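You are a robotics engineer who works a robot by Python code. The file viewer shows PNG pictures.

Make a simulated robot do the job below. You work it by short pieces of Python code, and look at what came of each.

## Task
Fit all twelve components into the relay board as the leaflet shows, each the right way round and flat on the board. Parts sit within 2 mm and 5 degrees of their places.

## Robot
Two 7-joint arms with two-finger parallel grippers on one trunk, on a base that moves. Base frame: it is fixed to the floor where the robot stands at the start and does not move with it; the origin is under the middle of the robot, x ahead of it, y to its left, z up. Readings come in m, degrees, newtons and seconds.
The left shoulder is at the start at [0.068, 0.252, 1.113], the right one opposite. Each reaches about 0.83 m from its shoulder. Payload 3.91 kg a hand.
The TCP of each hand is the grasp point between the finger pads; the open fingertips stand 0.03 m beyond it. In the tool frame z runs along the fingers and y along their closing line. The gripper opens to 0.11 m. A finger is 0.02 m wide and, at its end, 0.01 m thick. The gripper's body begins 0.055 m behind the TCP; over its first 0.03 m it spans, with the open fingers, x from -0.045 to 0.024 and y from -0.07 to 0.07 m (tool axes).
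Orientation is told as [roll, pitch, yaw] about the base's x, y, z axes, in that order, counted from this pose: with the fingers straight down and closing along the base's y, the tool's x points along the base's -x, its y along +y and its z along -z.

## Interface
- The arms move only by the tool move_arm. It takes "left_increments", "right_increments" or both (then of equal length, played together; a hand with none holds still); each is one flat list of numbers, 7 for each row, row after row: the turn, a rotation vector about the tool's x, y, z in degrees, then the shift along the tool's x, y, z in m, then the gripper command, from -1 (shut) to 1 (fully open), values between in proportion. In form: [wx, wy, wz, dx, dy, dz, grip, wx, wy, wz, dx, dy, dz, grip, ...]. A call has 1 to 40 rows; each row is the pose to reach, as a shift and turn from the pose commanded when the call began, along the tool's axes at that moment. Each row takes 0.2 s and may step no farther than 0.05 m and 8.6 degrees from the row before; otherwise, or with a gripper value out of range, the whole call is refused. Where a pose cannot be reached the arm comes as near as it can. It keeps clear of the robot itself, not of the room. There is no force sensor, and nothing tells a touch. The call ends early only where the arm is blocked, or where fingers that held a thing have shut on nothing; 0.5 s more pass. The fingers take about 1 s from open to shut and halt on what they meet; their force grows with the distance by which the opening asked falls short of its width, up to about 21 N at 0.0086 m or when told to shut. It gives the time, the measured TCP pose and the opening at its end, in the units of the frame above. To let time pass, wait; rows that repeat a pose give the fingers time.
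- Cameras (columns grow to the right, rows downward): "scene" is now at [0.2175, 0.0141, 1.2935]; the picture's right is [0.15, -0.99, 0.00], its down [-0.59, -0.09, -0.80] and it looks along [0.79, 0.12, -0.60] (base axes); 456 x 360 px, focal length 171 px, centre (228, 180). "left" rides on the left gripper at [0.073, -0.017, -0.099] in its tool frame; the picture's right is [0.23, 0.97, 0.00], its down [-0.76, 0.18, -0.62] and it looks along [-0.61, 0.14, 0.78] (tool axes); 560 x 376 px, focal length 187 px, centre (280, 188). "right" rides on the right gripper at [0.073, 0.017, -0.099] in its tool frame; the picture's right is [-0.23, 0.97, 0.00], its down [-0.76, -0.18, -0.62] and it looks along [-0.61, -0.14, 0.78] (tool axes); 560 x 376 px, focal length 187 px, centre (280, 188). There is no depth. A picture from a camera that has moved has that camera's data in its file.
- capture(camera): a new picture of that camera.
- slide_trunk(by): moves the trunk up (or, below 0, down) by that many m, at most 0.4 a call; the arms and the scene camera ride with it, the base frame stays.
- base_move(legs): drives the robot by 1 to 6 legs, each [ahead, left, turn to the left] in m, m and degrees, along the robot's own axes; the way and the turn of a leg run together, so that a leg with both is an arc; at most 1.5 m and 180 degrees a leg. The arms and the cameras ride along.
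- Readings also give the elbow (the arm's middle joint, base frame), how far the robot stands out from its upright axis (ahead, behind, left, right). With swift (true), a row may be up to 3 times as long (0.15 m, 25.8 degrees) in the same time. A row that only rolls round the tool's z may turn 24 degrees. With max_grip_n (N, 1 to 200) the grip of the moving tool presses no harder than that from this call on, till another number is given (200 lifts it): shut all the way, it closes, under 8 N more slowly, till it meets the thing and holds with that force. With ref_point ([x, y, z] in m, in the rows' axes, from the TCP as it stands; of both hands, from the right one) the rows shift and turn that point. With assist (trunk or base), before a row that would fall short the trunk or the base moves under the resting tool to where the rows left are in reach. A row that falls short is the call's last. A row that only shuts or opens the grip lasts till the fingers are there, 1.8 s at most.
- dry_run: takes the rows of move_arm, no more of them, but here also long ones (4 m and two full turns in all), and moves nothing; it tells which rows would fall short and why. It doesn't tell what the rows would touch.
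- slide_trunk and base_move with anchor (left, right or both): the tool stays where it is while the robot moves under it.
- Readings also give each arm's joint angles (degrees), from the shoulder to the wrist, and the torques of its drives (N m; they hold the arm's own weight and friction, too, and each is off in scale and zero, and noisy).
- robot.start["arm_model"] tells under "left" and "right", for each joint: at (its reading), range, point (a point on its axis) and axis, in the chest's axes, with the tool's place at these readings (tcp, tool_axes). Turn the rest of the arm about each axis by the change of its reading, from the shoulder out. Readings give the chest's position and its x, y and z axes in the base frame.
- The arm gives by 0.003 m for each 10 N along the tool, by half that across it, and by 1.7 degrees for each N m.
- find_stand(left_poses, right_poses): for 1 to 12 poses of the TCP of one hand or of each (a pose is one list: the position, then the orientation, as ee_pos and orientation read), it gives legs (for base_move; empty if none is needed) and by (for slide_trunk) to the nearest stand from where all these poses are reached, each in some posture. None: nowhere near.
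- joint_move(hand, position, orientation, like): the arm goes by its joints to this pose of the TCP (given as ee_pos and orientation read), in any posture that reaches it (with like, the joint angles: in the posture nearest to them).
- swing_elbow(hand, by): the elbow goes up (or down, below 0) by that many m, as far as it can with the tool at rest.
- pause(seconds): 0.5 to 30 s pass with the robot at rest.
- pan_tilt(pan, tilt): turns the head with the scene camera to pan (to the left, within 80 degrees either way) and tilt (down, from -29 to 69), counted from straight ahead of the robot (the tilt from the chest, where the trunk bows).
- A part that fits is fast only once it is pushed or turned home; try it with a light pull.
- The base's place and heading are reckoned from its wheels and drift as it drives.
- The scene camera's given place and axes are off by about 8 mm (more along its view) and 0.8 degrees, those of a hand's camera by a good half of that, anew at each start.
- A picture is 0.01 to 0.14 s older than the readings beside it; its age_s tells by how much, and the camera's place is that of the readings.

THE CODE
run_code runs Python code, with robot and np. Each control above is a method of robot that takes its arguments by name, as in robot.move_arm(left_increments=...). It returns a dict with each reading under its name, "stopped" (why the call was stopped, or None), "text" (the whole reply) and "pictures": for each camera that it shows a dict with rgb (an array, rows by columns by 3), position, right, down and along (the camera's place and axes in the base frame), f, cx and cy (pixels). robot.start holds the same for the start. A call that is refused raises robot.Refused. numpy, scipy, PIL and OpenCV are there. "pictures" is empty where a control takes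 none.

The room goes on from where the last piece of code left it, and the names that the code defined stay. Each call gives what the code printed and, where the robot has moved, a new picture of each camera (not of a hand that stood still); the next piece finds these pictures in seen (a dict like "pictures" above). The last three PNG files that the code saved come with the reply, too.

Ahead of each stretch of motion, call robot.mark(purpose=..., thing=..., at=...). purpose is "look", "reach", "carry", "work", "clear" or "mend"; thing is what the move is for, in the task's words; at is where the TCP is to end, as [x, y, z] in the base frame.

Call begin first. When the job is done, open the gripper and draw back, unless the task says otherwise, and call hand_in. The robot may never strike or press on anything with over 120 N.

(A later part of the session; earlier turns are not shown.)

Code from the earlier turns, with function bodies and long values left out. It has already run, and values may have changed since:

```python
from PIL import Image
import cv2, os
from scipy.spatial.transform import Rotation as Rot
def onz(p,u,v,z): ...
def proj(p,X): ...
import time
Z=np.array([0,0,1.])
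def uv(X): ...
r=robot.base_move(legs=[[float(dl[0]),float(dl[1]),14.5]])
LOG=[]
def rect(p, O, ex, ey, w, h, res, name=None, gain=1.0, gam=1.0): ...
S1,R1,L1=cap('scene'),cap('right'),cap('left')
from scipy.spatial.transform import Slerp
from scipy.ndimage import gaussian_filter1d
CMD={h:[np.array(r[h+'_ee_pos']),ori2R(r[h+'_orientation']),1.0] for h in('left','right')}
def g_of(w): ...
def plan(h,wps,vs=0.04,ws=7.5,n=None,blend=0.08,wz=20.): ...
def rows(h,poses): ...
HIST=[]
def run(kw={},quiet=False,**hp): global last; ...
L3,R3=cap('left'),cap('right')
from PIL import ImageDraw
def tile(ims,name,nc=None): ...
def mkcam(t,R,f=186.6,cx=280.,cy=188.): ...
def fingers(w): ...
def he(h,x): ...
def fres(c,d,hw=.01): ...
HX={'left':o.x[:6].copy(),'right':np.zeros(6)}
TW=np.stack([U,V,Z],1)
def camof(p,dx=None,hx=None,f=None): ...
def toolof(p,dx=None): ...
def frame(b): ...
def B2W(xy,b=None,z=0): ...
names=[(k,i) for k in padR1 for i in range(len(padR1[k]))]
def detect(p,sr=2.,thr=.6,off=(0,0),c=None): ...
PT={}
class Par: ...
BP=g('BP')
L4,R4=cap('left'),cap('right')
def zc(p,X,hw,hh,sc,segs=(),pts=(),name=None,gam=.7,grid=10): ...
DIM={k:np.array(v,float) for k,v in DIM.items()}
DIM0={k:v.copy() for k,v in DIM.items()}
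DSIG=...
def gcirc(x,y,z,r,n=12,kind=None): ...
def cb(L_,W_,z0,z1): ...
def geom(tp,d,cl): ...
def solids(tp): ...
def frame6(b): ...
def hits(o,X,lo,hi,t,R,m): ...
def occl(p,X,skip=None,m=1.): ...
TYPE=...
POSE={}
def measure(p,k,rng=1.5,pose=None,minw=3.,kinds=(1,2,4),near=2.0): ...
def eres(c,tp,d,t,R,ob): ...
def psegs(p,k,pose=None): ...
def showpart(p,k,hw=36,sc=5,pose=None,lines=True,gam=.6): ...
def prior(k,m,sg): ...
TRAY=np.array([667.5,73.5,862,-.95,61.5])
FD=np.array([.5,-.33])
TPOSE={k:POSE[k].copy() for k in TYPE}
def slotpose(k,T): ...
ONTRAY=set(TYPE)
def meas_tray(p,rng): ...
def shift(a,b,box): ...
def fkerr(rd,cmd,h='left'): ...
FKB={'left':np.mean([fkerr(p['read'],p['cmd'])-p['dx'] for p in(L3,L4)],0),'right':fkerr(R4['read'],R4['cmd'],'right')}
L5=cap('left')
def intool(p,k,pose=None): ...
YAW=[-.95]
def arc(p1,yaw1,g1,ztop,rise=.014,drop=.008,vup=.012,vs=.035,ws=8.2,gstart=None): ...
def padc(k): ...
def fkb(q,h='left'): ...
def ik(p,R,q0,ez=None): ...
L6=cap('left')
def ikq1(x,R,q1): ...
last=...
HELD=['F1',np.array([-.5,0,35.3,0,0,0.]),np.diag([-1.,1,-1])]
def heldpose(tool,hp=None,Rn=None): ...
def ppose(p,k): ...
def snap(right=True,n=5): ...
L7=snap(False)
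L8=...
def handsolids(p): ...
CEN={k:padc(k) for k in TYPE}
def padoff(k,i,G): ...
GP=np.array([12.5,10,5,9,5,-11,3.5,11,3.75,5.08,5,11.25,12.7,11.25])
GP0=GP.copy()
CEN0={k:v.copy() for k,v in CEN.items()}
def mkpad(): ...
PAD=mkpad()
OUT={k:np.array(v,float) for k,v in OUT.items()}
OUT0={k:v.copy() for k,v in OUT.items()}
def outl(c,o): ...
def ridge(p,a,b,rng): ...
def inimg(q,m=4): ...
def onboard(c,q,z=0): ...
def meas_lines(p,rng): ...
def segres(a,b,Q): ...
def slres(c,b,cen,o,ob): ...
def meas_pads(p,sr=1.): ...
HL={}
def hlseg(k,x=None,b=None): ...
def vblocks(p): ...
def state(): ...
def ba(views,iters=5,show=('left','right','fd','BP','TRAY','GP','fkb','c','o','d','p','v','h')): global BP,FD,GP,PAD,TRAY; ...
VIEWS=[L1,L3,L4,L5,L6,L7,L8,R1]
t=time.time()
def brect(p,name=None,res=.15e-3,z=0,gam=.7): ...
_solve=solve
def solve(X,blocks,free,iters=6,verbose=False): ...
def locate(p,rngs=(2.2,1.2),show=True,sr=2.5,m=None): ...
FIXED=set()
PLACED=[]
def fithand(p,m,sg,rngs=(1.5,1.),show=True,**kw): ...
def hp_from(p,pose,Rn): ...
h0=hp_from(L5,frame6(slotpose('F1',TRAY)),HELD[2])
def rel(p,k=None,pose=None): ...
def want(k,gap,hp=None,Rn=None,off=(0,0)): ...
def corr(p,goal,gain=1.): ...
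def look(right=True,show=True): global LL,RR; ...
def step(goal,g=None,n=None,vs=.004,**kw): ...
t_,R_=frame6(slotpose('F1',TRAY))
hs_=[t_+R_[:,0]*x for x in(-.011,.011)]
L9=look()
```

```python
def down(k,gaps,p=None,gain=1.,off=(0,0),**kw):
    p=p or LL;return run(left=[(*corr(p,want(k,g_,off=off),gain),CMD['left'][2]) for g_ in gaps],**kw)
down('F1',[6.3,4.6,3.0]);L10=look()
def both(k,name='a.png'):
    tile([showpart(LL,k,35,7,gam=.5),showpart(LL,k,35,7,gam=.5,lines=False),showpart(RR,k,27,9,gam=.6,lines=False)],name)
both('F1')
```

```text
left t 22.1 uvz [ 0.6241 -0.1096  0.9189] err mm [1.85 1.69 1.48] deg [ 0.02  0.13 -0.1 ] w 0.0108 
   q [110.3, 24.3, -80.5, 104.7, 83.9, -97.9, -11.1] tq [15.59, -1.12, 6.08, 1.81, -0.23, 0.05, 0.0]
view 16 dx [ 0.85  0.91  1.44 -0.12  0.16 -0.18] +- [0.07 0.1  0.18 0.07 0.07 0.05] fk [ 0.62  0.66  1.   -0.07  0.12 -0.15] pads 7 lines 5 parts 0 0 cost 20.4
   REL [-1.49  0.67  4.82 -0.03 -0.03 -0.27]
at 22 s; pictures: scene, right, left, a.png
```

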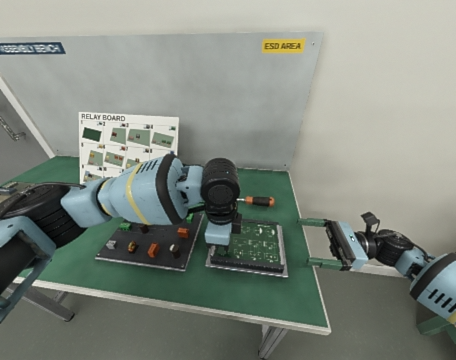

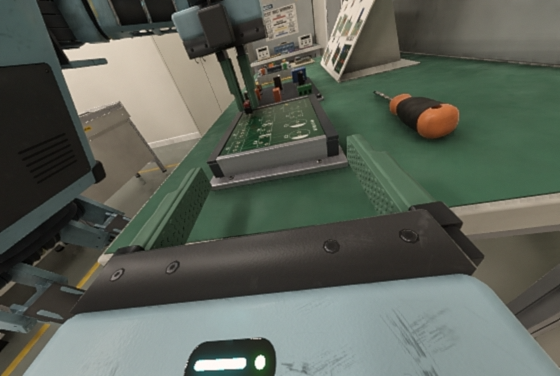

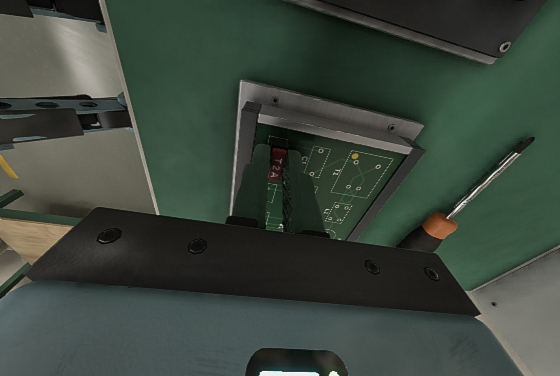

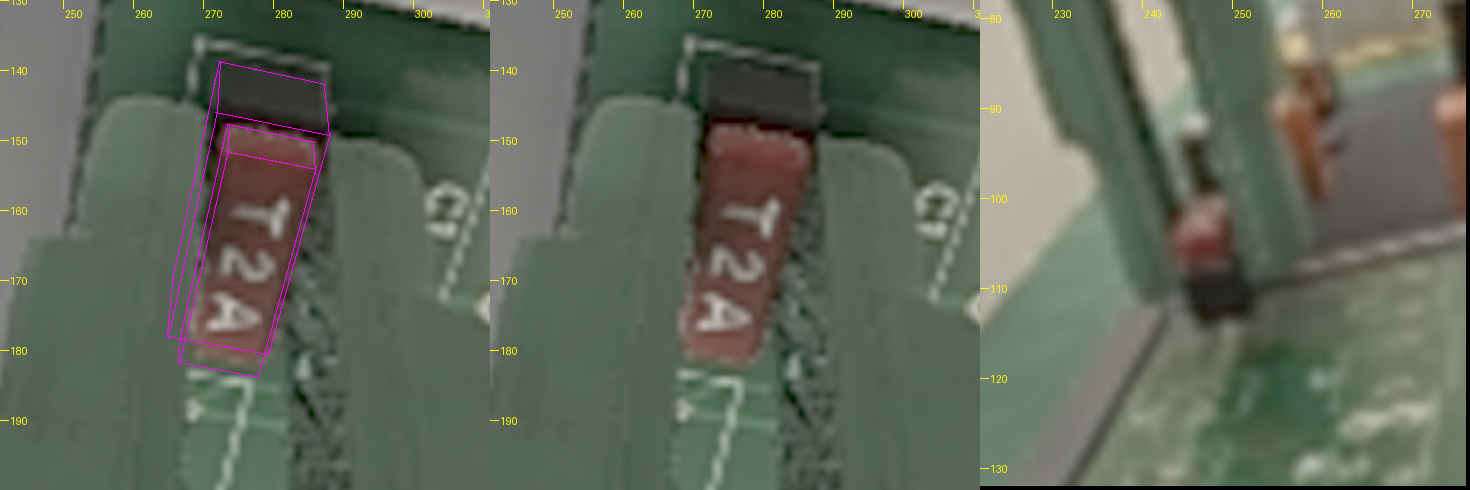

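```python
for cmd,rd in HIST:
    print(rd['time'],'L',(fkerr(rd,cmd)-FKB['left']).round(2),'R',fkerr(rd,cmd,'right')[:3],rd['chest position'],rd['chest axes'][0],rd['chest axes'][1][2])
    print('     ',rd['right_joint angles'],rd['right_joint torques'])
Rs=[p for p in LOG if p['cam']=='right'][1:]
for p in Rs: print(p['read']['time'],shift(Rs[0],p,(215,140,345,185)),shift(Rs[0],p,(130,10,190,90)))
def jac(q):
    p0,R0_,_=fkb(q);J=[]
    for i in range(7):
        d=np.zeros(7);d[i]=.01;p,R,_=fkb(q+d);J.append(np.r_[uv(p-p0)*1e3,uv(Rot.from_matrix(R@R0_.T).as_rotvec(degrees=True))]/.01)
    return np.array(J).T
print(jac(np.array(last['left_joint angles'])).round(2))
```

```text
6.4 L [-0.28  0.3   2.15  0.09  0.16 -0.07] R [ 3.26 -0.64 -1.37] [0.2438, -0.117, 1.1222] [0.8514, 0.2089, -0.4811] -0.0001
      [74.5, 49.4, -61.4, 84.3, -21.0, 61.1, -101.1] [14.74, 5.26, 6.47, 3.83, 0.74, 0.2, 0.21]
8.4 L [ 0.42  0.49 -1.25  0.1  -0.1  -0.08] R [ 2.72 -0.78 -2.64] [0.2441, -0.1169, 1.1219] [0.8512, 0.2089, -0.4816] -0.0001
      [74.5, 49.5, -61.5, 84.4, -21.1, 61.1, -101.0] [14.96, 5.55, 7.41, 3.71, 0.78, 0.18, 0.16]
9.8 L [ 0.68 -0.97 -0.37  0.18  0.18  0.18] R [ 3.03 -0.87 -1.87] [0.2441, -0.117, 1.1219] [0.8511, 0.2089, -0.4816] 0.0
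      [74.6, 49.5, -61.5, 84.4, -21.1, 61.1, -101.0] [14.21, 5.27, 7.1, 3.45, 0.76, 0.29, 0.11]
11.1 L [0.35 0.15 0.83 0.08 0.09 0.17] R [ 3.02 -0.87 -1.97] [0.2441, -0.117, 1.1218] [0.8511, 0.2089, -0.4816] 0.0
      [74.6, 49.5, -61.5, 84.4, -21.1, 61.1, -101.0] [14.14, 4.74, 7.36, 3.86, 0.79, 0.26, 0.15]
12.8 L [ 1.95  1.16 -1.44  0.13  0.15  0.2 ] R [ 2.99 -0.96 -1.94] [0.2441, -0.1171, 1.1219] [0.8511, 0.2089, -0.4817] 0.0001
      [74.6, 49.5, -61.5, 84.4, -21.1, 61.1, -101.0] [14.45, 5.04, 7.15, 3.61, 0.76, 0.25, 0.14]
20.6 L [-0.91 -0.51 -1.15 -0.07 -0.04 -0.15] R [ 2.74  0.07 -2.25] [0.2442, -0.1165, 1.1213] [0.851, 0.2089, -0.4818] 0.0001
      [74.6, 49.5, -61.5, 84.5, -21.1, 61.1, -101.0] [14.1, 5.2, 7.31, 3.29, 0.8, 0.3, 0.12]
21.3 L [ 0.04 -0.94 -0.71 -0.04  0.07  0.05] R [ 2.82  0.15 -2.18] [0.2442, -0.1164, 1.1213] [0.8511, 0.2089, -0.4817] 0.0
      [74.6, 49.5, -61.5, 84.5, -21.1, 61.1, -101.0] [14.38, 5.06, 7.47, 3.67, 0.79, 0.28, 0.12]
22.1 L [ 0.62  0.66  1.   -0.07  0.12 -0.15] R [ 2.66  0.09 -1.98] [0.244, -0.1165, 1.1214] [0.8512, 0.2089, -0.4815] 0.0
      [74.6, 49.5, -61.5, 84.5, -21.1, 61.1, -101.0] [14.19, 4.9, 7.26, 3.48, 0.8, 0.3, 0.14]
6.4 [ 0. -0.] [-0. -0.]
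8.4 [ 0.1946 -0.5991] [1.8307 2.7747]
9.8 [ 0.0473 -0.3635] [0.8038 0.8945]
20.6 [ 0.0125 -0.1831] [21.7469 42.3682]
21.3 [ 0.0717 -0.1864] [44.9339 31.2763]
22.1 [ 0.1625 -0.15  ] [52.0125 43.6154]
[[ 3.38  3.26  1.79 -4.67 -3.24  0.57  0.  ]
 [-0.04  7.34 -2.13 -1.62 -0.57 -3.27 -0.  ]
 [ 6.96 -0.47  5.75  0.63 -0.   -0.01 -0.  ]
 [-0.01  0.15 -0.91 -0.08 -0.17 -0.98 -0.  ]
 [-1.   -0.   -0.4  -0.15  0.98 -0.17 -0.  ]
 [ 0.    0.99  0.13 -0.99 -0.13 -0.    1.  ]]
at 22 s; pictures: none, as the robot has not moved
```

```python
qs=[np.array(r['left_joint angles'])]+[np.array(x[1]['left_joint angles']) for x in HIST]
A=[];b=[]
for i,(cmd,rd) in enumerate(HIST):
    q=qs[i+1];dq=q-qs[i];J=jac(q);e=fkerr({**rd,'chest position':r['chest position'],'chest axes':r['chest axes']},cmd)-FKB['left'];e2=fkerr(rd,cmd)-FKB['left']
    if i==5: dq=np.linalg.pinv(J)@np.array([0,-4,-12,0,0,0.])
    print(rd['time'],'dq',dq.round(1),'\n   eq',(np.linalg.pinv(J)@e2).round(2),'e(fixed chest)',e.round(2))
    wv=np.array([1,1,1,5,5,5.]);A.append(-J*np.clip(dq/.3,-1,1)*wv[:,None]);b.append(e2*wv)
A=np.vstack(A[:-1]);b=np.concatenate(b[:-1]);x=np.linalg.lstsq(A,b,rcond=None)[0];print(x,b.std(),(A@x-b).std())
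```

```text
6.4 dq [-28.5  -2.   -5.3 -21.7 -30.9  50.6 -23.7] 
   eq [ 0.15  0.07  0.1  -0.22  0.27 -0.44 -0.37] e(fixed chest) [-0.37  0.29  2.42  0.09  0.15 -0.08]
8.4 dq [ -0.4   9.1   1.1  26.1  13.  -20.5  31.7] 
   eq [-0.1   0.01 -0.1   0.01 -0.23  0.14 -0.02] e(fixed chest) [ 0.06  0.47 -0.49  0.1  -0.14 -0.09]
9.8 dq [-7.1  0.1 -0.6 -0.3 -5.6  4.8  1. ] 
   eq [-0.14  0.37  0.03 -0.32  0.18 -0.16  0.16] e(fixed chest) [ 0.43 -0.91  0.37  0.17  0.13  0.18]
11.1 dq [-1.8 -0.1 -1.1  0.2 -1.8  2.3  0.4] 
   eq [ 0.06  0.07  0.03 -0.15  0.18 -0.2   0.04] e(fixed chest) [0.1  0.21 1.67 0.07 0.05 0.17]
12.8 dq [ 14.9  -2.5   6.1   1.3  11.6 -15.7  -2. ] 
   eq [-0.27  0.16 -0.13 -0.48 -0.05 -0.05 -0.16] e(fixed chest) [ 1.59  1.35 -0.7   0.12  0.09  0.2 ]
20.6 dq [-1.  -0.5 -0.9 -0.4 -1.3  1.   0.1] 
   eq [-0.13  0.01 -0.07  0.2  -0.14  0.14  0.03] e(fixed chest) [-1.38 -0.91  0.27 -0.08 -0.1  -0.15]
21.3 dq [-0.4 -0.1 -0.5 -0.6 -0.6  0.2 -0.6] 
   eq [-0.07 -0.14 -0.03 -0.15 -0.02  0.07  0.05] e(fixed chest) [-0.49 -1.42  0.66 -0.05  0.01  0.05]
22.1 dq [-0.4  0.3 -0.1  0.2 -0.4  0.3 -0.6] 
   eq [ 0.06  0.09  0.12 -0.13  0.21 -0.05 -0.35] e(fixed chest) [ 0.28  0.23  2.18 -0.08  0.07 -0.16]
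[-0.0076 -0.0825  0.1051  0.0096  0.064   0.0983 -0.06  ] 0.8067078903230236 0.727446739926951
at 22 s; pictures: none, as the robot has not moved
```

```python
def nudge(dxy,dz=0,dyaw=0,n=2,g=None,**kw):
    p0,R0_,g0=CMD['left'];tb,Rb=frame(BP);d=Rb@np.r_[dxy,dz]*1e-3;g=g0 if g is None else g
    return run(left=[(p0+d*f,Rot.from_euler('z',dyaw*f,degrees=True).as_matrix()@R0_,g) for f in np.arange(1,n+1)/n],**kw)
robot.mark(purpose='work',thing='fuse',at=list(want('F1',0)[0]))
e=rel(LL);nudge(-e[:2]*.9,0,0);L11=look();both('F1')
```

```text
left t 22.8 uvz [ 0.6211 -0.1126  0.9169] err mm [-0.58 -0.01 -0.52] deg [ 0.02  0.13 -0.2 ] w 0.0108 
   q [110.2, 24.1, -80.7, 104.8, 83.7, -97.9, -10.8] tq [17.27, -0.73, 7.02, 2.09, -0.12, -0.08, 0.03]
view 18 dx [ 0.44  0.37 -0.89  0.02  0.18 -0.09] +- [0.07 0.1  0.19 0.07 0.07 0.05] fk [ 0.28  0.8  -0.97  0.11  0.11 -0.15] pads 7 lines 4 parts 0 0 cost 25.5
   REL [ 0.31 -0.35  2.49 -0.05  0.11 -0.19]
at 23 s; pictures: scene, right, a.png
```

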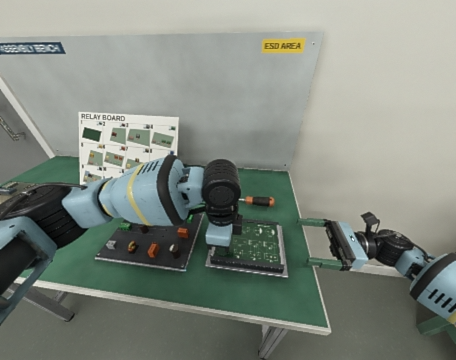

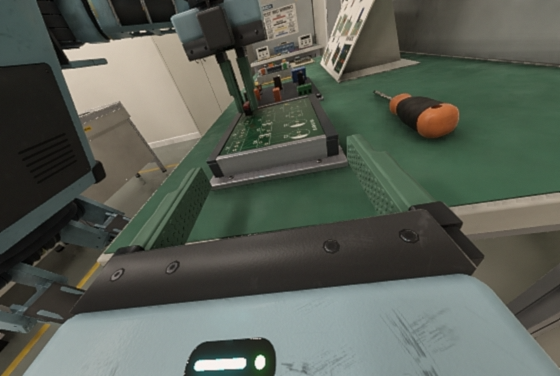

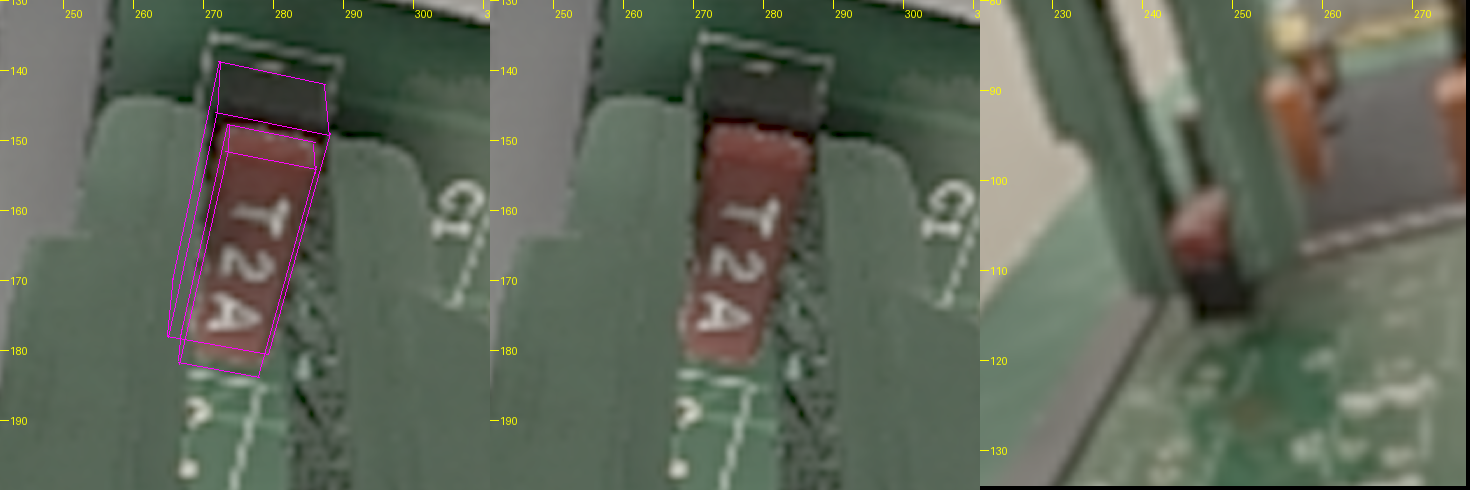

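```python
def force(ref,rd=None):
    rd=rd or last;J=jac(np.array(rd['left_joint angles']))[:3]*1e-3*180/np.pi
    dt=np.array(rd['left_joint torques'])-ref;w=1/np.array([.4,.4,.25,.25,.08,.08,.08])
    return -np.linalg.lstsq(J.T*w[:,None],dt*w,rcond=None)[0]
TQ=np.mean([p['read']['left_joint torques'] for p in(L8,L9,L11)],0)
e=rel(LL);nudge(-e[:2]*.6,-e[2]-4.5,0,n=3);L12=look();both('F1');print('force on hand',force(TQ),force(TQ,L10['read']))
```

```text
left t 23.6 uvz [ 0.622  -0.1128  0.914 ] err mm [ 0.07 -0.42  3.57] deg [-0.09 -0.17 -0.2 ] w 0.0108 
   q [109.8, 24.0, -80.8, 104.7, 83.2, -97.5, -10.9] tq [13.82, -0.33, 4.85, 1.55, -0.24, 0.14, -0.07]
view 20 dx [ 0.35  0.24  3.77 -0.16  0.02 -0.23] +- [0.06 0.09 0.18 0.07 0.07 0.05] fk [-0.09 -2.05  3.82 -0.12 -0.04 -0.2 ] pads 7 lines 4 parts 0 0 cost 28.2
   REL [ 0.37 -0.13  0.16  0.11 -0.07 -0.33]
force on hand [-0.7675  1.0769  8.4638] [-0.4656  0.9077  4.2599]
at 24 s; pictures: scene, right, a.png
```

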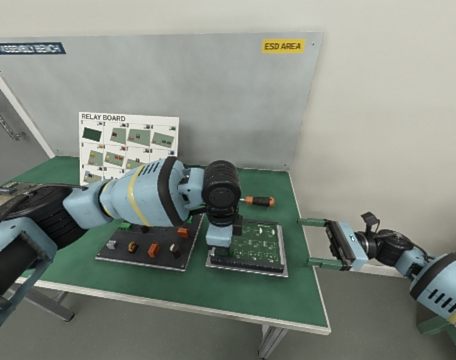

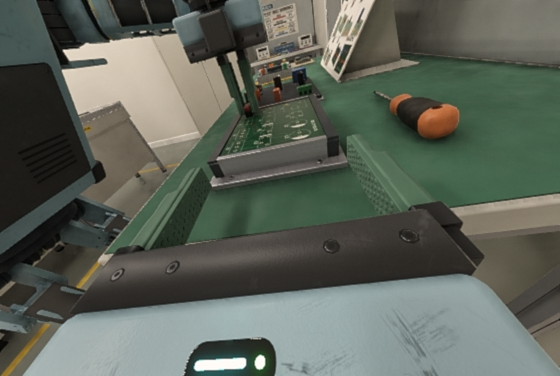

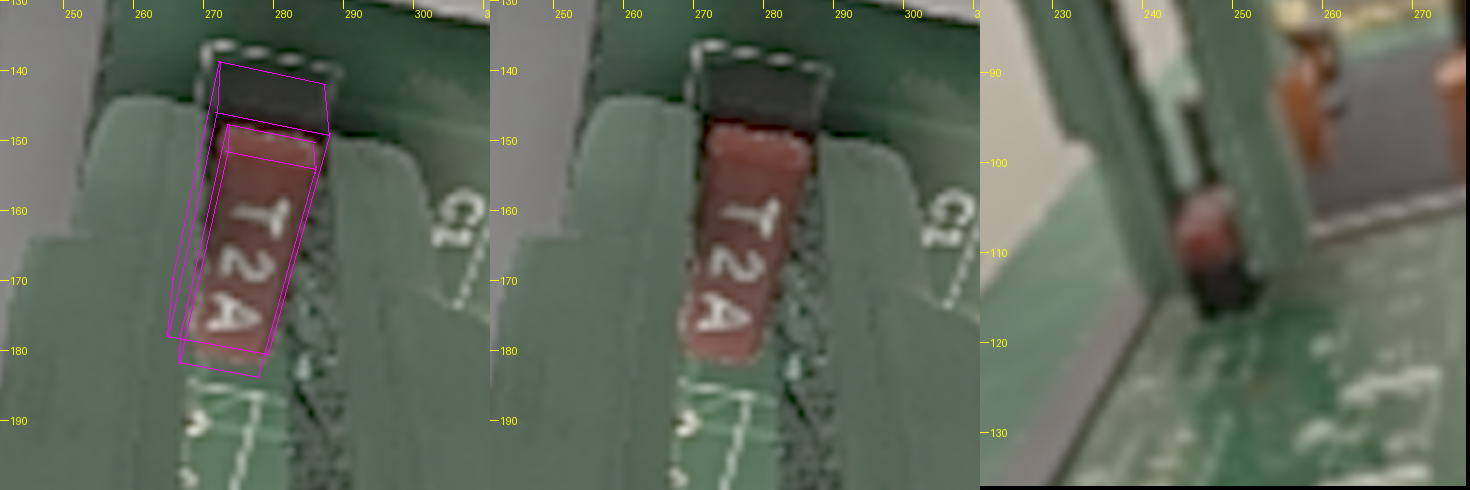

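```python
nudge([0,0],4.5+1.6,0,n=2);L13=look();both('F1');print('force on hand',force(TQ))
```

```text
left t 24.3 uvz [ 0.6223 -0.113   0.9167] err mm [ 0.43 -0.61  0.17] deg [ 0.02  0.23 -0.29] w 0.0108 
   q [110.0, 23.9, -80.6, 104.4, 83.6, -97.9, -11.0] tq [18.01, -0.77, 7.7, 1.86, -0.34, -0.12, 0.03]
view 22 dx [ 0.69  0.21 -0.42 -0.01  0.29 -0.1 ] +- [0.06 0.09 0.18 0.07 0.07 0.05] fk [ 1.    0.09  0.59  0.04  0.23 -0.13] pads 7 lines 4 parts 0 0 cost 23.2
   REL [ 0.31  0.05  2.07 -0.16  0.08 -0.2 ]
force on hand [-0.8606 -0.0746 -1.1743]
at 24 s; pictures: scene, right, a.png
```

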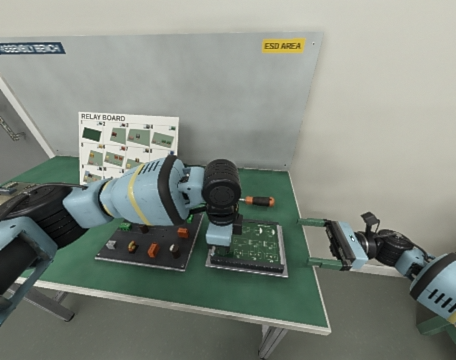

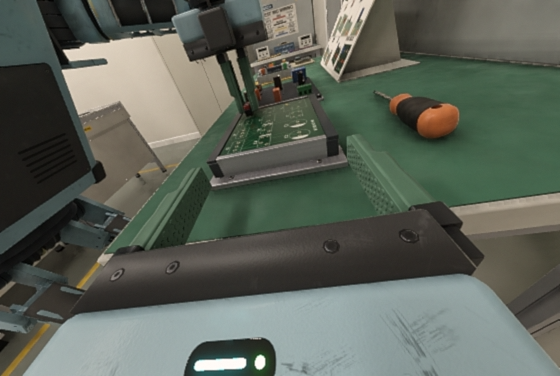

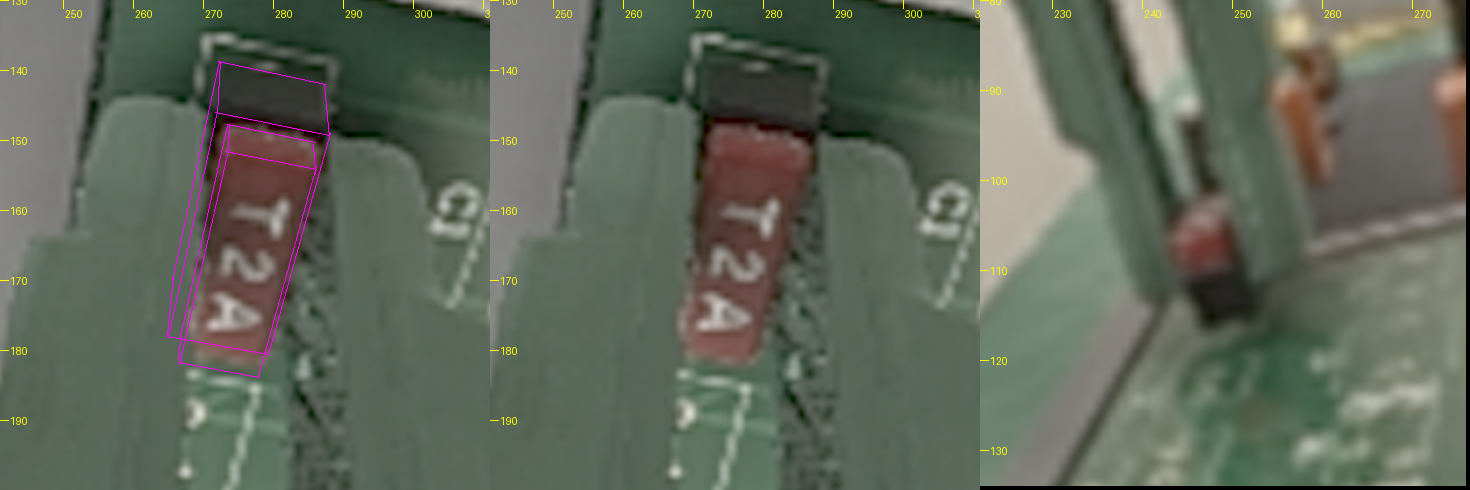

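```python
robot.mark(purpose='work',thing='fuse',at=list(want('F1',0)[0]))
p0,R0c,g0=CMD['left'];e=rel(LL);tb,Rb=frame(BP);p1=p0-Rb@np.r_[e[:2]*.5,e[2]]*1e-3
run(left=[(p1+Z*z*1e-3,R0c,-1.) for z in(7,12,9,6,4.5,3)]);L14=look();both('F1');print('force on hand',force(TQ))
```

```text
left t 25.8 uvz [ 0.6232 -0.1119  0.9175] err mm [1.36 0.34 0.04] deg [ 0.12  0.13 -0.19] w 0.0108 
   q [110.4, 24.1, -81.3, 104.5, 83.9, -97.3, -11.0] tq [17.35, -0.11, 7.08, 1.97, -0.18, -0.06, -0.01]
view 24 dx [ 0.6   0.7  -0.48 -0.02  0.22 -0.13] +- [0.07 0.1  0.19 0.07 0.07 0.05] fk [-0.32  0.19  0.17  0.05  0.16 -0.16] pads 7 lines 4 parts 0 0 cost 24.0
   REL [-0.33 -0.04  2.94 -0.09  0.07 -0.22]
force on hand [-0.2533  0.0082  0.47  ]
at 26 s; pictures: scene, right, a.png
```

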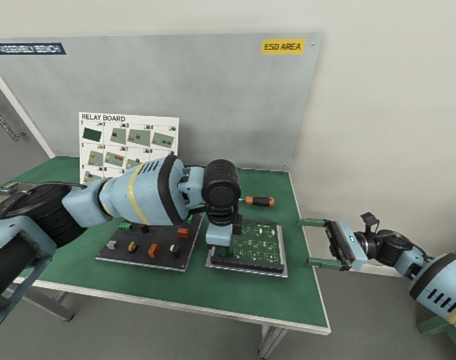

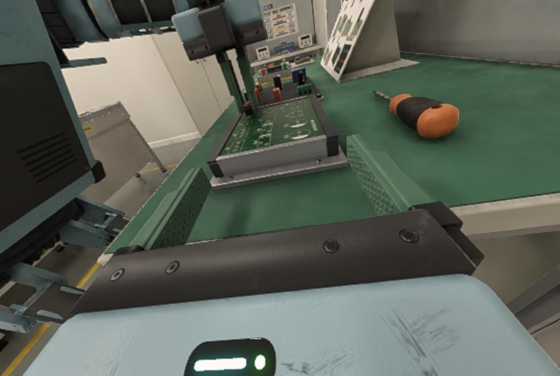

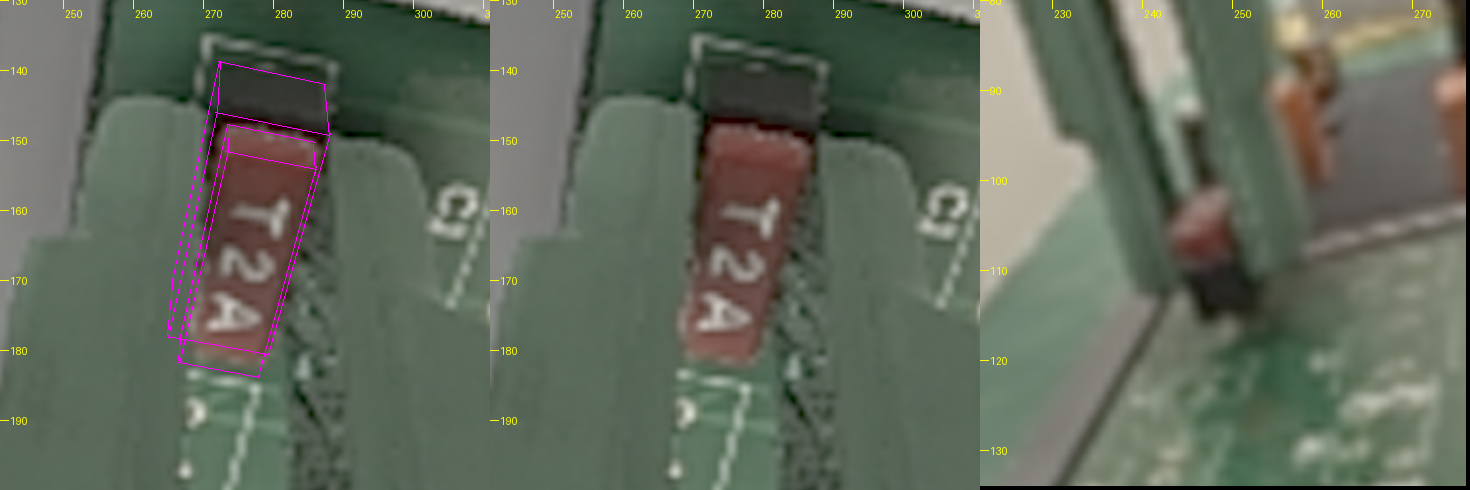

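```python
e=rel(LL);nudge(-e[:2]*.8,-e[2]-10.5,0,n=4);L15=look();both('F1');print('force on hand',force(TQ))
print(shift(L14,L15,(270,156,283,180)))
```

```text
left t 26.8 uvz [ 0.6211 -0.1115  0.9138] err mm [-0.82  1.06  9.77] deg [-0.09 -0.17 -0.2 ] w 0.0108 
   q [109.9, 24.2, -81.4, 104.5, 83.2, -96.9, -11.2] tq [9.72, -0.8, 0.89, 0.94, -0.52, 0.48, -0.06]
view 26 dx [ 0.39  0.96 10.23 -0.2  -0.07 -0.11] +- [0.07 0.1  0.19 0.07 0.07 0.05] fk [-0.17  1.53 10.96 -0.12 -0.15 -0.19] pads 7 lines 4 parts 0 0 cost 26.3
   REL [-0.21 -0.03  0.21  0.21 -0.11 -0.21]
force on hand [-2.3794  2.6959 20.7953]
[-0.0005  0.011 ]
at 27 s; pictures: scene, right, a.png
```

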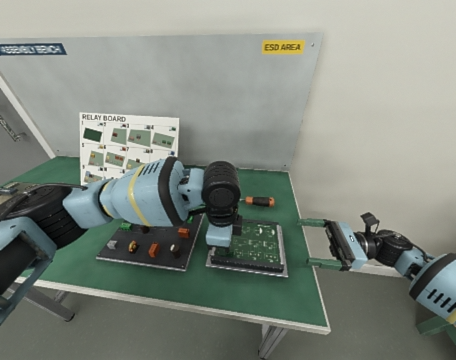

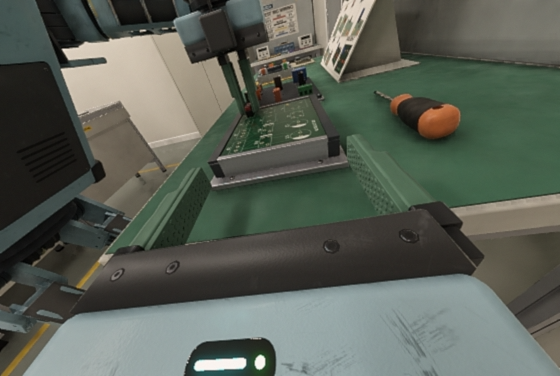

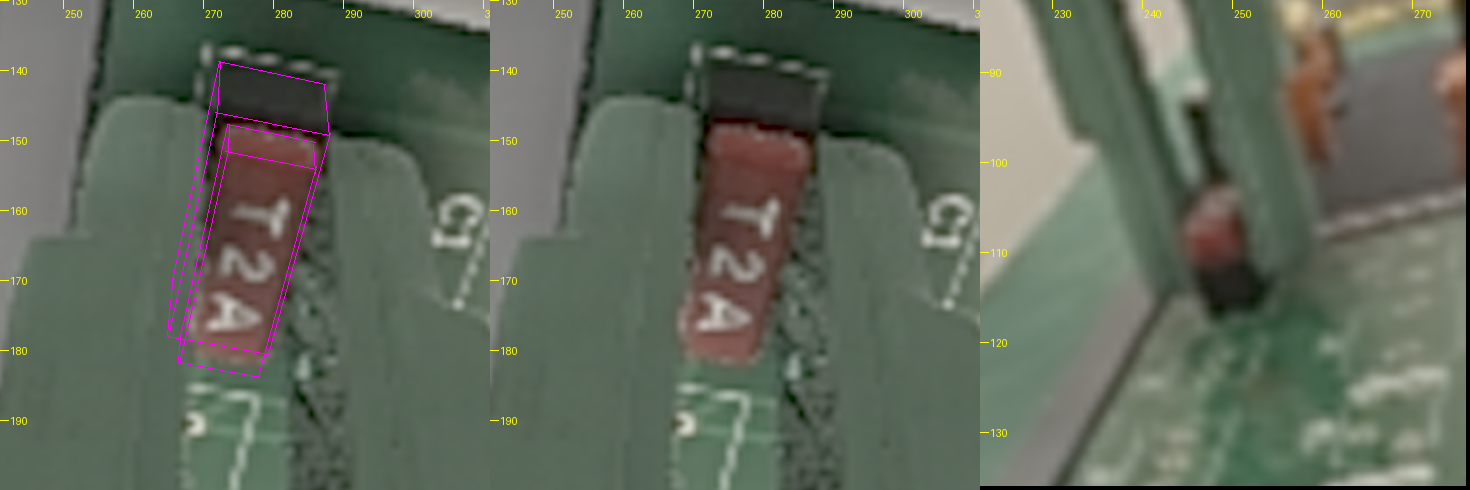

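```python
nudge([0,0],10.5+1.1,0,n=3);L16=look();both('F1');print('force on hand',force(TQ))
```

```text
left t 27.8 uvz [ 0.6225 -0.1126  0.9145] err mm [ 0.65 -0.04 -1.13] deg [ 0.12  0.13 -0.19] w 0.0108 
   q [110.0, 24.0, -81.3, 104.5, 83.5, -97.3, -11.0] tq [17.18, -1.12, 7.31, 1.86, 0.0, -0.1, -0.07]
view 28 dx [ 0.58  0.45 -1.16  0.02  0.21 -0.18] +- [0.06 0.09 0.18 0.07 0.07 0.05] fk [-0.54  0.79 -1.27  0.1   0.17 -0.22] pads 7 lines 4 parts 0 0 cost 24.2
   REL [ 0.16 -0.01  0.42 -0.08  0.11 -0.27]
force on hand [ 0.5962  0.2485 -0.0553]
at 28 s; pictures: scene, right, a.png
```

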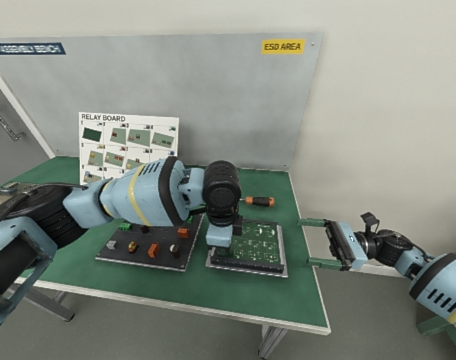

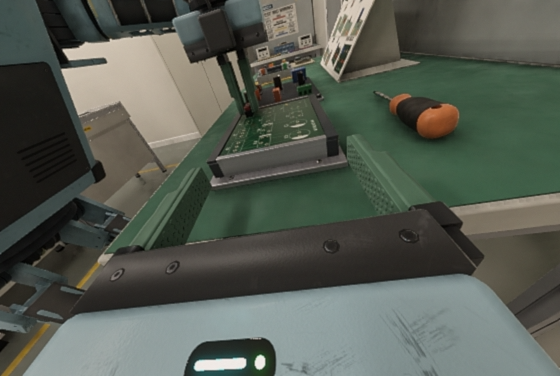

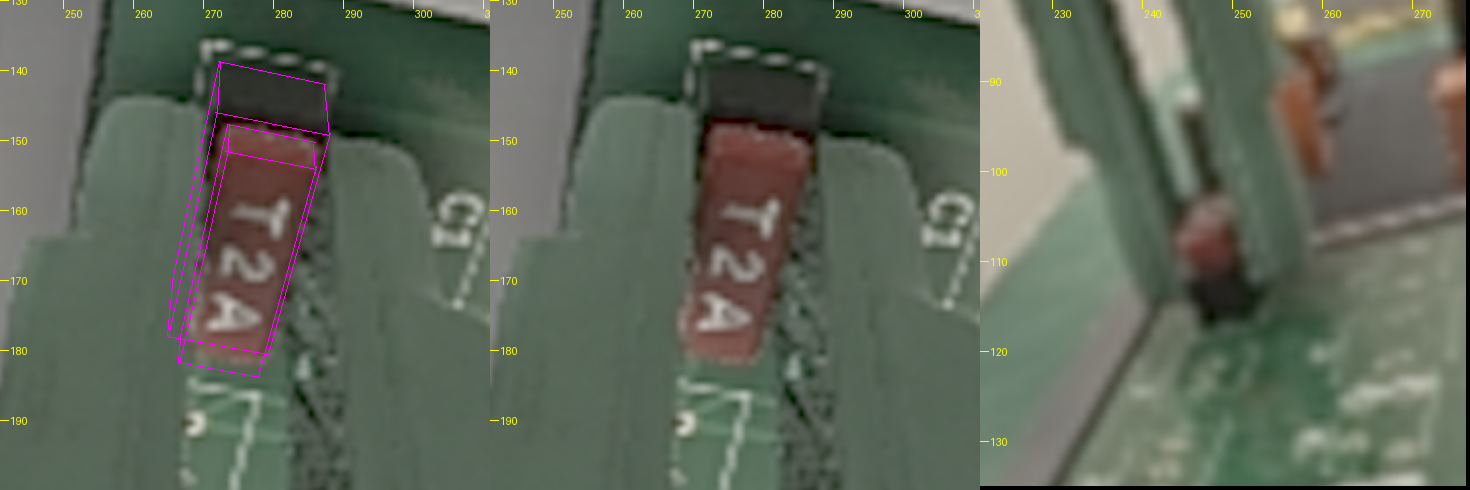

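```python
nudge([0,0],1.1,0,n=1);L17=look();both('F1');print('force on hand',force(TQ))
```

```text
left t 28.3 uvz [ 0.623  -0.1127  0.9154] err mm [ 1.14 -0.17 -1.33] deg [ 0.02  0.13 -0.1 ] w 0.0108 
   q [110.1, 24.0, -81.2, 104.5, 83.6, -97.4, -11.0] tq [17.79, -0.23, 7.41, 2.15, 0.0, -0.15, 0.05]
view 30 dx [ 0.41  0.43 -1.02  0.    0.2  -0.16] +- [0.07 0.1  0.19 0.07 0.07 0.05] fk [-0.36  0.98 -0.95  0.09  0.14 -0.21] pads 7 lines 4 parts 0 0 cost 25.2
   REL [ 0.19 -0.17  1.66 -0.07  0.1  -0.26]
force on hand [ 0.6893 -0.3025 -0.9891]
at 28 s; pictures: scene, right, a.png
```

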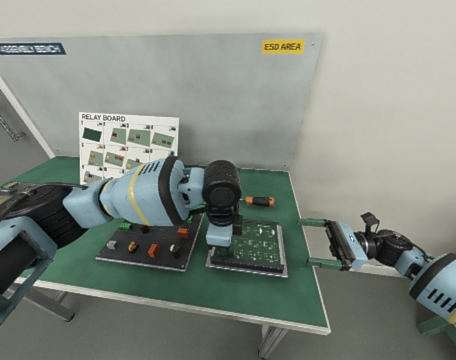

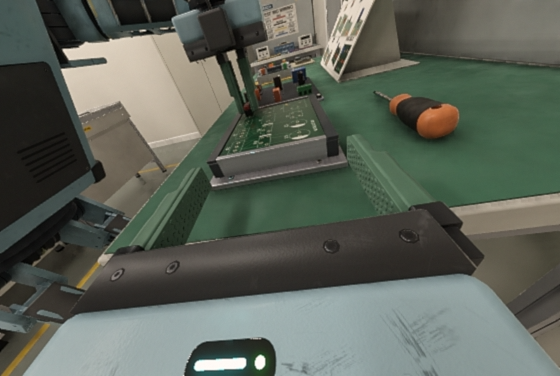

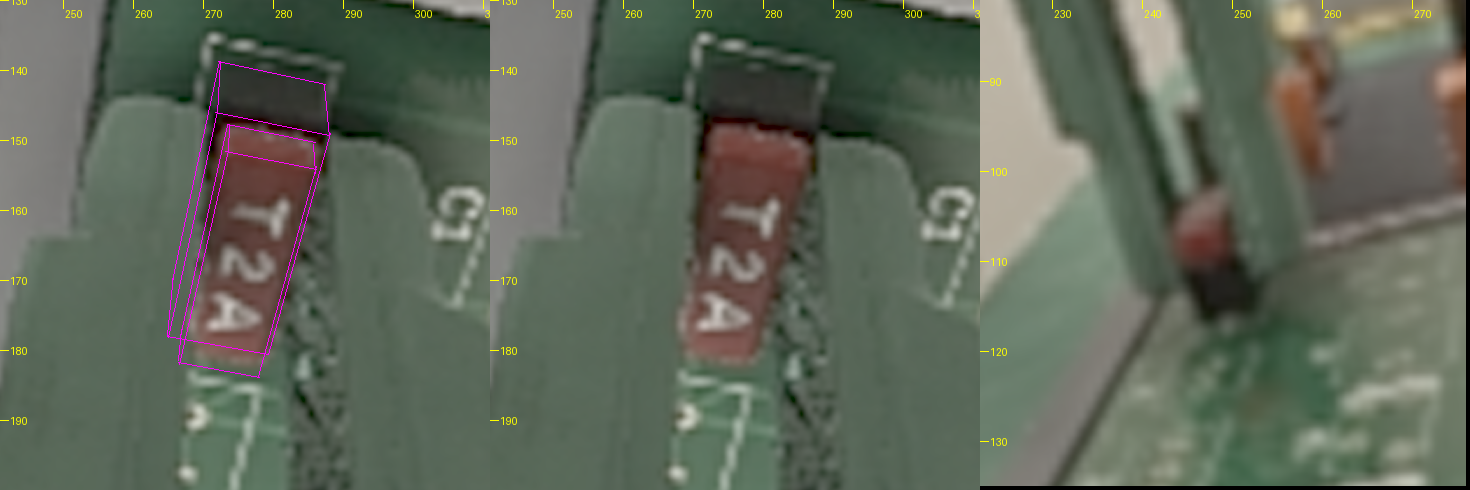

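```python
def boxpts(lo,hi,st=3.):
    g=[np.linspace(a,b,max(2,int((b-a)/st)+1)) for a,b in zip(lo,hi)];P=np.stack(np.meshgrid(*g,indexing='ij'),-1).reshape(-1,3)
    return P[((P==np.array(lo))|(P==np.array(hi))).any(1)]
def clearance(ps,held=None,start=None):
    prev=start or CMD['left'];worst={}
    obs=[(k,lo,hi,*frame6(TPOSE[k] if k in ONTRAY else POSE[k])) for k in TYPE if not(held and held[0]==k) for lo,hi in solids(TYPE[k])]
    obs+=[('rail',lo,hi,*frame(BP)) for lo,hi in(([-91,-65,-20],[93,-53,3]),([-91,66,-20],[93,79,3]),([-91,-65,-20],[-83,79,3]),([86,-65,-20],[93,79,3]))]
    for cur in ps:
        sl=Slerp([0,1],Rot.from_matrix([prev[1],cur[1]]))
        for f in(.34,.67,1):
            p=prev[0]+(cur[0]-prev[0])*f;R=sl(f).as_matrix();w=last['left_width']*500 if held else (prev[2]+(cur[2]-prev[2])*f+1)/2*55
            P=np.vstack([boxpts(lo,hi) for lo,hi in(([-10,w,4],[10,w+10.5,30]),([-10,-w-10.5,4],[10,-w,30]),([-10,w,-20],[10,w+15.5,4]),([-10,-w-15.5,-20],[10,-w,4]))])@R.T*1e-3+p
            if held:
                t,Rp=heldpose((p,R),held[1],held[2]);P=np.vstack([P]+[boxpts([lo[0],lo[1],-5.5 if lo[2]==0 else lo[2]],hi)@Rp.T*1e-3+t for lo,hi in solids(TYPE[held[0]])])
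            for k,lo,hi,t,Rk in obs:
                Q=(P-t)@Rk*1e3;d=np.linalg.norm(np.maximum(np.maximum(np.array(lo)-Q,Q-np.array(hi)),0),axis=1).min();worst[k]=min(worst.get(k,1e9),d)
        prev=cur
    w=sorted(worst.items(),key=lambda x:x[1])[:4];print('clearance',[(k,round(float(d),1)) for k,d in w]);return w[0][1]
GRIP=dict(J1=(90,6,14,0),J2=(-90,6,14,0),J3=(0,6,14,0),C1=(-90,6,12,0),K1=(-180,8,13,0),K2=(90,8,13,0),L1=(0,7,14,0),T1=(0,12,35,0),U1=(90,25,12,0),C2=(0,14,21,0),C3=(90,14,21,0)) # tray yaw, tip height, width
BIAS=np.array([.4,0,-.4])
def grasppose(k):
    y,hz,w,_=GRIP[k];t,R=frame6(TPOSE[k]);return t+Z*(hz+30)*1e-3,y+TRAY[3]
def reach(k,rise,ztop,above=0.,go=True,extra=12):
    t,y=grasppose(k);ps=arc(t-TW@BIAS*1e-3+Z*above*1e-3,y,g_of((GRIP[k][2]+extra)*1e-3),ztop,rise=rise,drop=max(.002,(solids(TYPE[k])[-1][1][2]-GRIP[k][1]-above)*1e-3),vup=.016)
    ok=clearance(ps)>2.5;d=robot.dry_run(left_increments=rows('left',ps));print(len(ps),d['text'])
    if ok and go and 'every row is' in d['text']:
        robot.mark(purpose='reach',thing=NAME[k],at=[float(x) for x in t]);run(left=ps);YAW[0]=y;return True
NAME=dict(F1='fuse',J1='grey terminal block',J2='green terminal block',J3='green terminal block',C1='yellow capacitor',K1='relay',K2='relay',L1='choke',T1='transformer',U1='heat sink',C2='round capacitor',C3='round capacitor')
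def release(k,dz=0,extra=8):
    global HELD
    e=rel(LL);p0,Rc,_=CMD['left'];p1=p0+Z*dz*1e-3;g=g_of(last['left_width']+extra*1e-3)
    robot.mark(purpose='clear',thing=NAME[k],at=[float(x) for x in p1])
    run(left=([(p0+Z*dz*.6e-3,Rc,-1.),(p1,Rc,-1.)] if abs(dz)>2 else [])+[(p1,Rc,g)])
    x=uv(B2W(CEN[k]+e[:2]))*1e3;POSE[k]=np.array([*x,BP[3]+e[5]]);HELD=None;PLACED.append(k)
e=rel(LL);nudge(-e[:2]*.5,-e[2]-1.3,0,n=2);look(False);print('force on hand',force(TQ))
release('F1');L18=look();both('F1')
```

```text
left t 28.8 uvz [ 0.6222 -0.1137  0.9153] err mm [ 0.27 -1.3   1.53] deg [ 0.01  0.03 -0.1 ] w 0.0108 
   q [109.9, 24.0, -81.3, 104.5, 83.4, -97.2, -11.0] tq [15.8, -0.2, 6.52, 1.72, -0.24, 0.11, -0.11]
view 32 dx [ 0.37  0.33  0.59 -0.03  0.18 -0.19] +- [0.06 0.09 0.18 0.07 0.07 0.05] fk [-0.71  0.66  0.24  0.02  0.14 -0.2 ] pads 7 lines 4 parts 0 0 cost 24.5
   REL [ 0.22 -0.11  0.31 -0.05  0.06 -0.29]
force on hand [-0.7561  0.8467  3.3945]
left t 29.4 uvz [ 0.6216 -0.111   0.9128] err mm [-0.37  1.45 -0.97] deg [ 0.01  0.03 -0.1 ] w 0.0188 
   q [109.8, 24.1, -81.3, 104.6, 83.2, -97.1, -11.0] tq [17.15, -0.15, 7.11, 1.76, -0.12, -0.09, -0.02]
view 33 dx [ 0.39  0.22 -1.09 -0.09  0.04 -0.17] +- [0.06 0.09 0.13 0.07 0.06 0.05] fk [-0.35  0.93 -0.64 -0.03  0.02 -0.18] pads 8 lines 5 parts 0 0 cost 26.4
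at 29 s; pictures: scene, right, left, a.png
```

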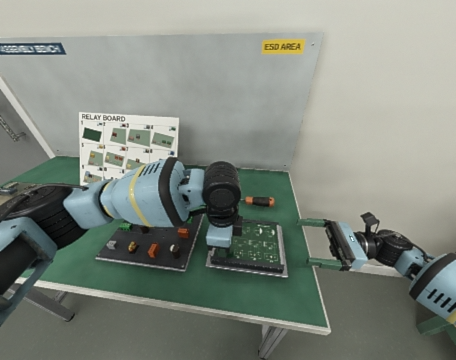

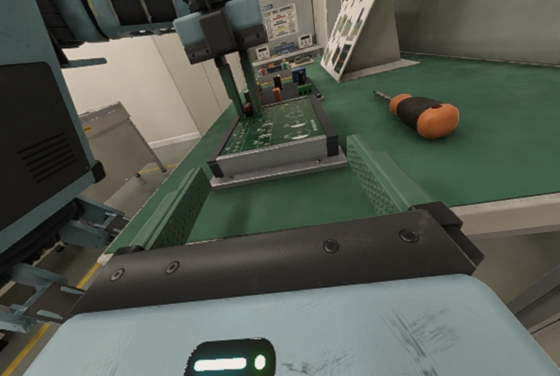

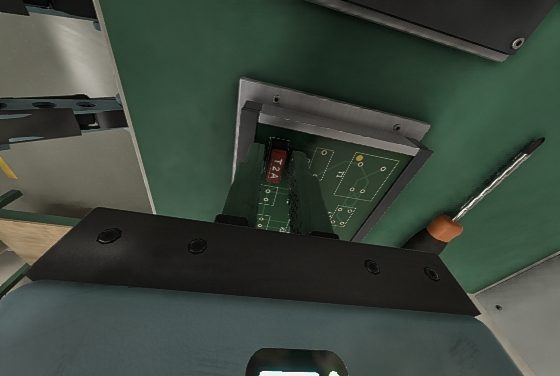

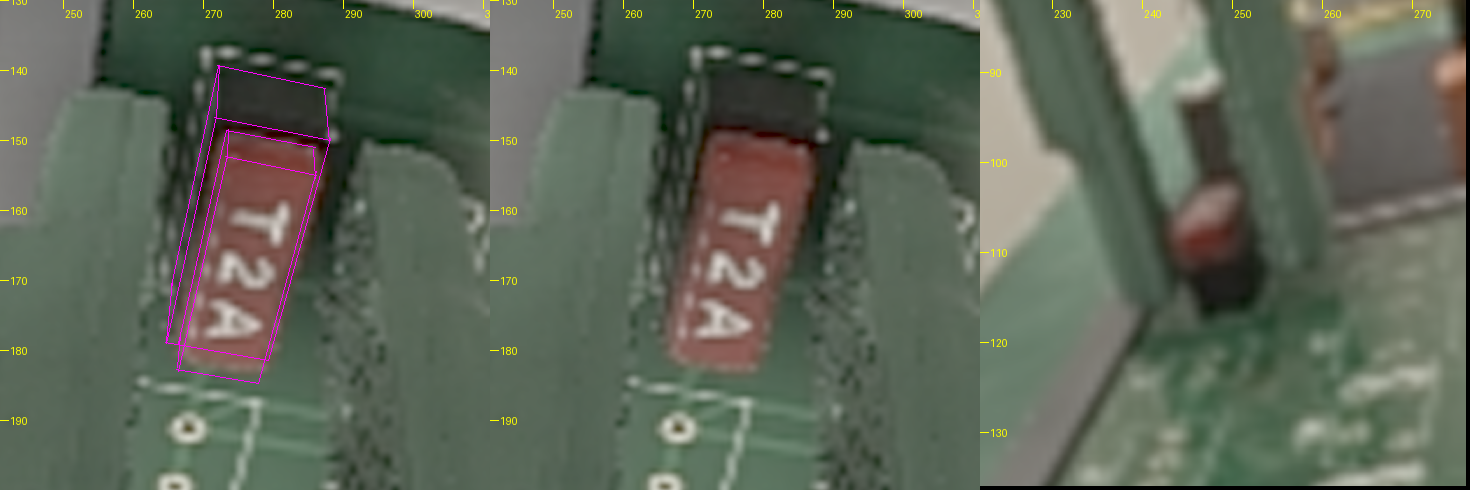

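```python
if reach('J1',.016,.948):
    L19=look(False);tile([showpart(LL,'J1',35,9,gam=.6),showpart(LL,'J1',35,9,gam=.6,lines=False)],'a.png')
```

```text
clearance [('F1', 3.5), ('J1', 5.2), ('rail', 5.3), ('C3', 22.4)]
25 left hand would fall short: row 24, 25 (row 24: joint 7 at its end (1 is at the shoulder); short by 0.002 m and 56.0 degrees; another posture of the arm reaches the last pose; with assist the robot looks for a place from which the rows are in reach)
at 29 s; pictures: scene
```

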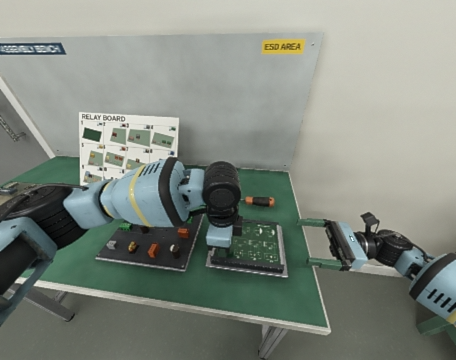

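```python
def rows(h,poses):
    p0,R0_,_=CMD[h];out=[];pv=np.zeros(3)
    for p,R,g in poses:
        v=np.degrees(Rot.from_matrix(R0_.T@R).as_rotvec());n=np.linalg.norm(v)
        if n>90:
            v2=v*(n-360)/n
            if np.linalg.norm(v2-pv)<np.linalg.norm(v-pv): v=v2
        pv=v;out+=list(v)+list(R0_.T@(p-p0))+[g]
    return [float(x) for x in out]
if reach('J1',.016,.948):
    L19=look(False);tile([showpart(LL,'J1',35,9,gam=.6),showpart(LL,'J1',35,9,gam=.6,lines=False)],'a.png')
```

```text
clearance [('F1', 3.5), ('J1', 5.2), ('rail', 5.3), ('C3', 22.4)]
25 every row is in reach
left t 34.8 uvz [0.6075 0.1977 0.8975] err mm [-0.32 -0.56  0.42] deg [-0.1  -0.3  -0.08] w 0.0252 
   q [103.8, 71.8, -76.8, 113.9, 85.3, -90.7, 131.4] tq [12.06, 2.67, 7.24, 1.87, -0.15, -0.05, -0.09]
view 35 dx [-0.23  0.27 -0.24 -0.04 -0.21 -0.17] +- [0.04 0.08 0.11 0.06 0.04 0.03] fk [-0.95  0.65  0.2  -0.1  -0.11  0.07] pads 0 lines 0 parts 6 0 cost 95.6
at 35 s; pictures: scene, right, left, a.png
```

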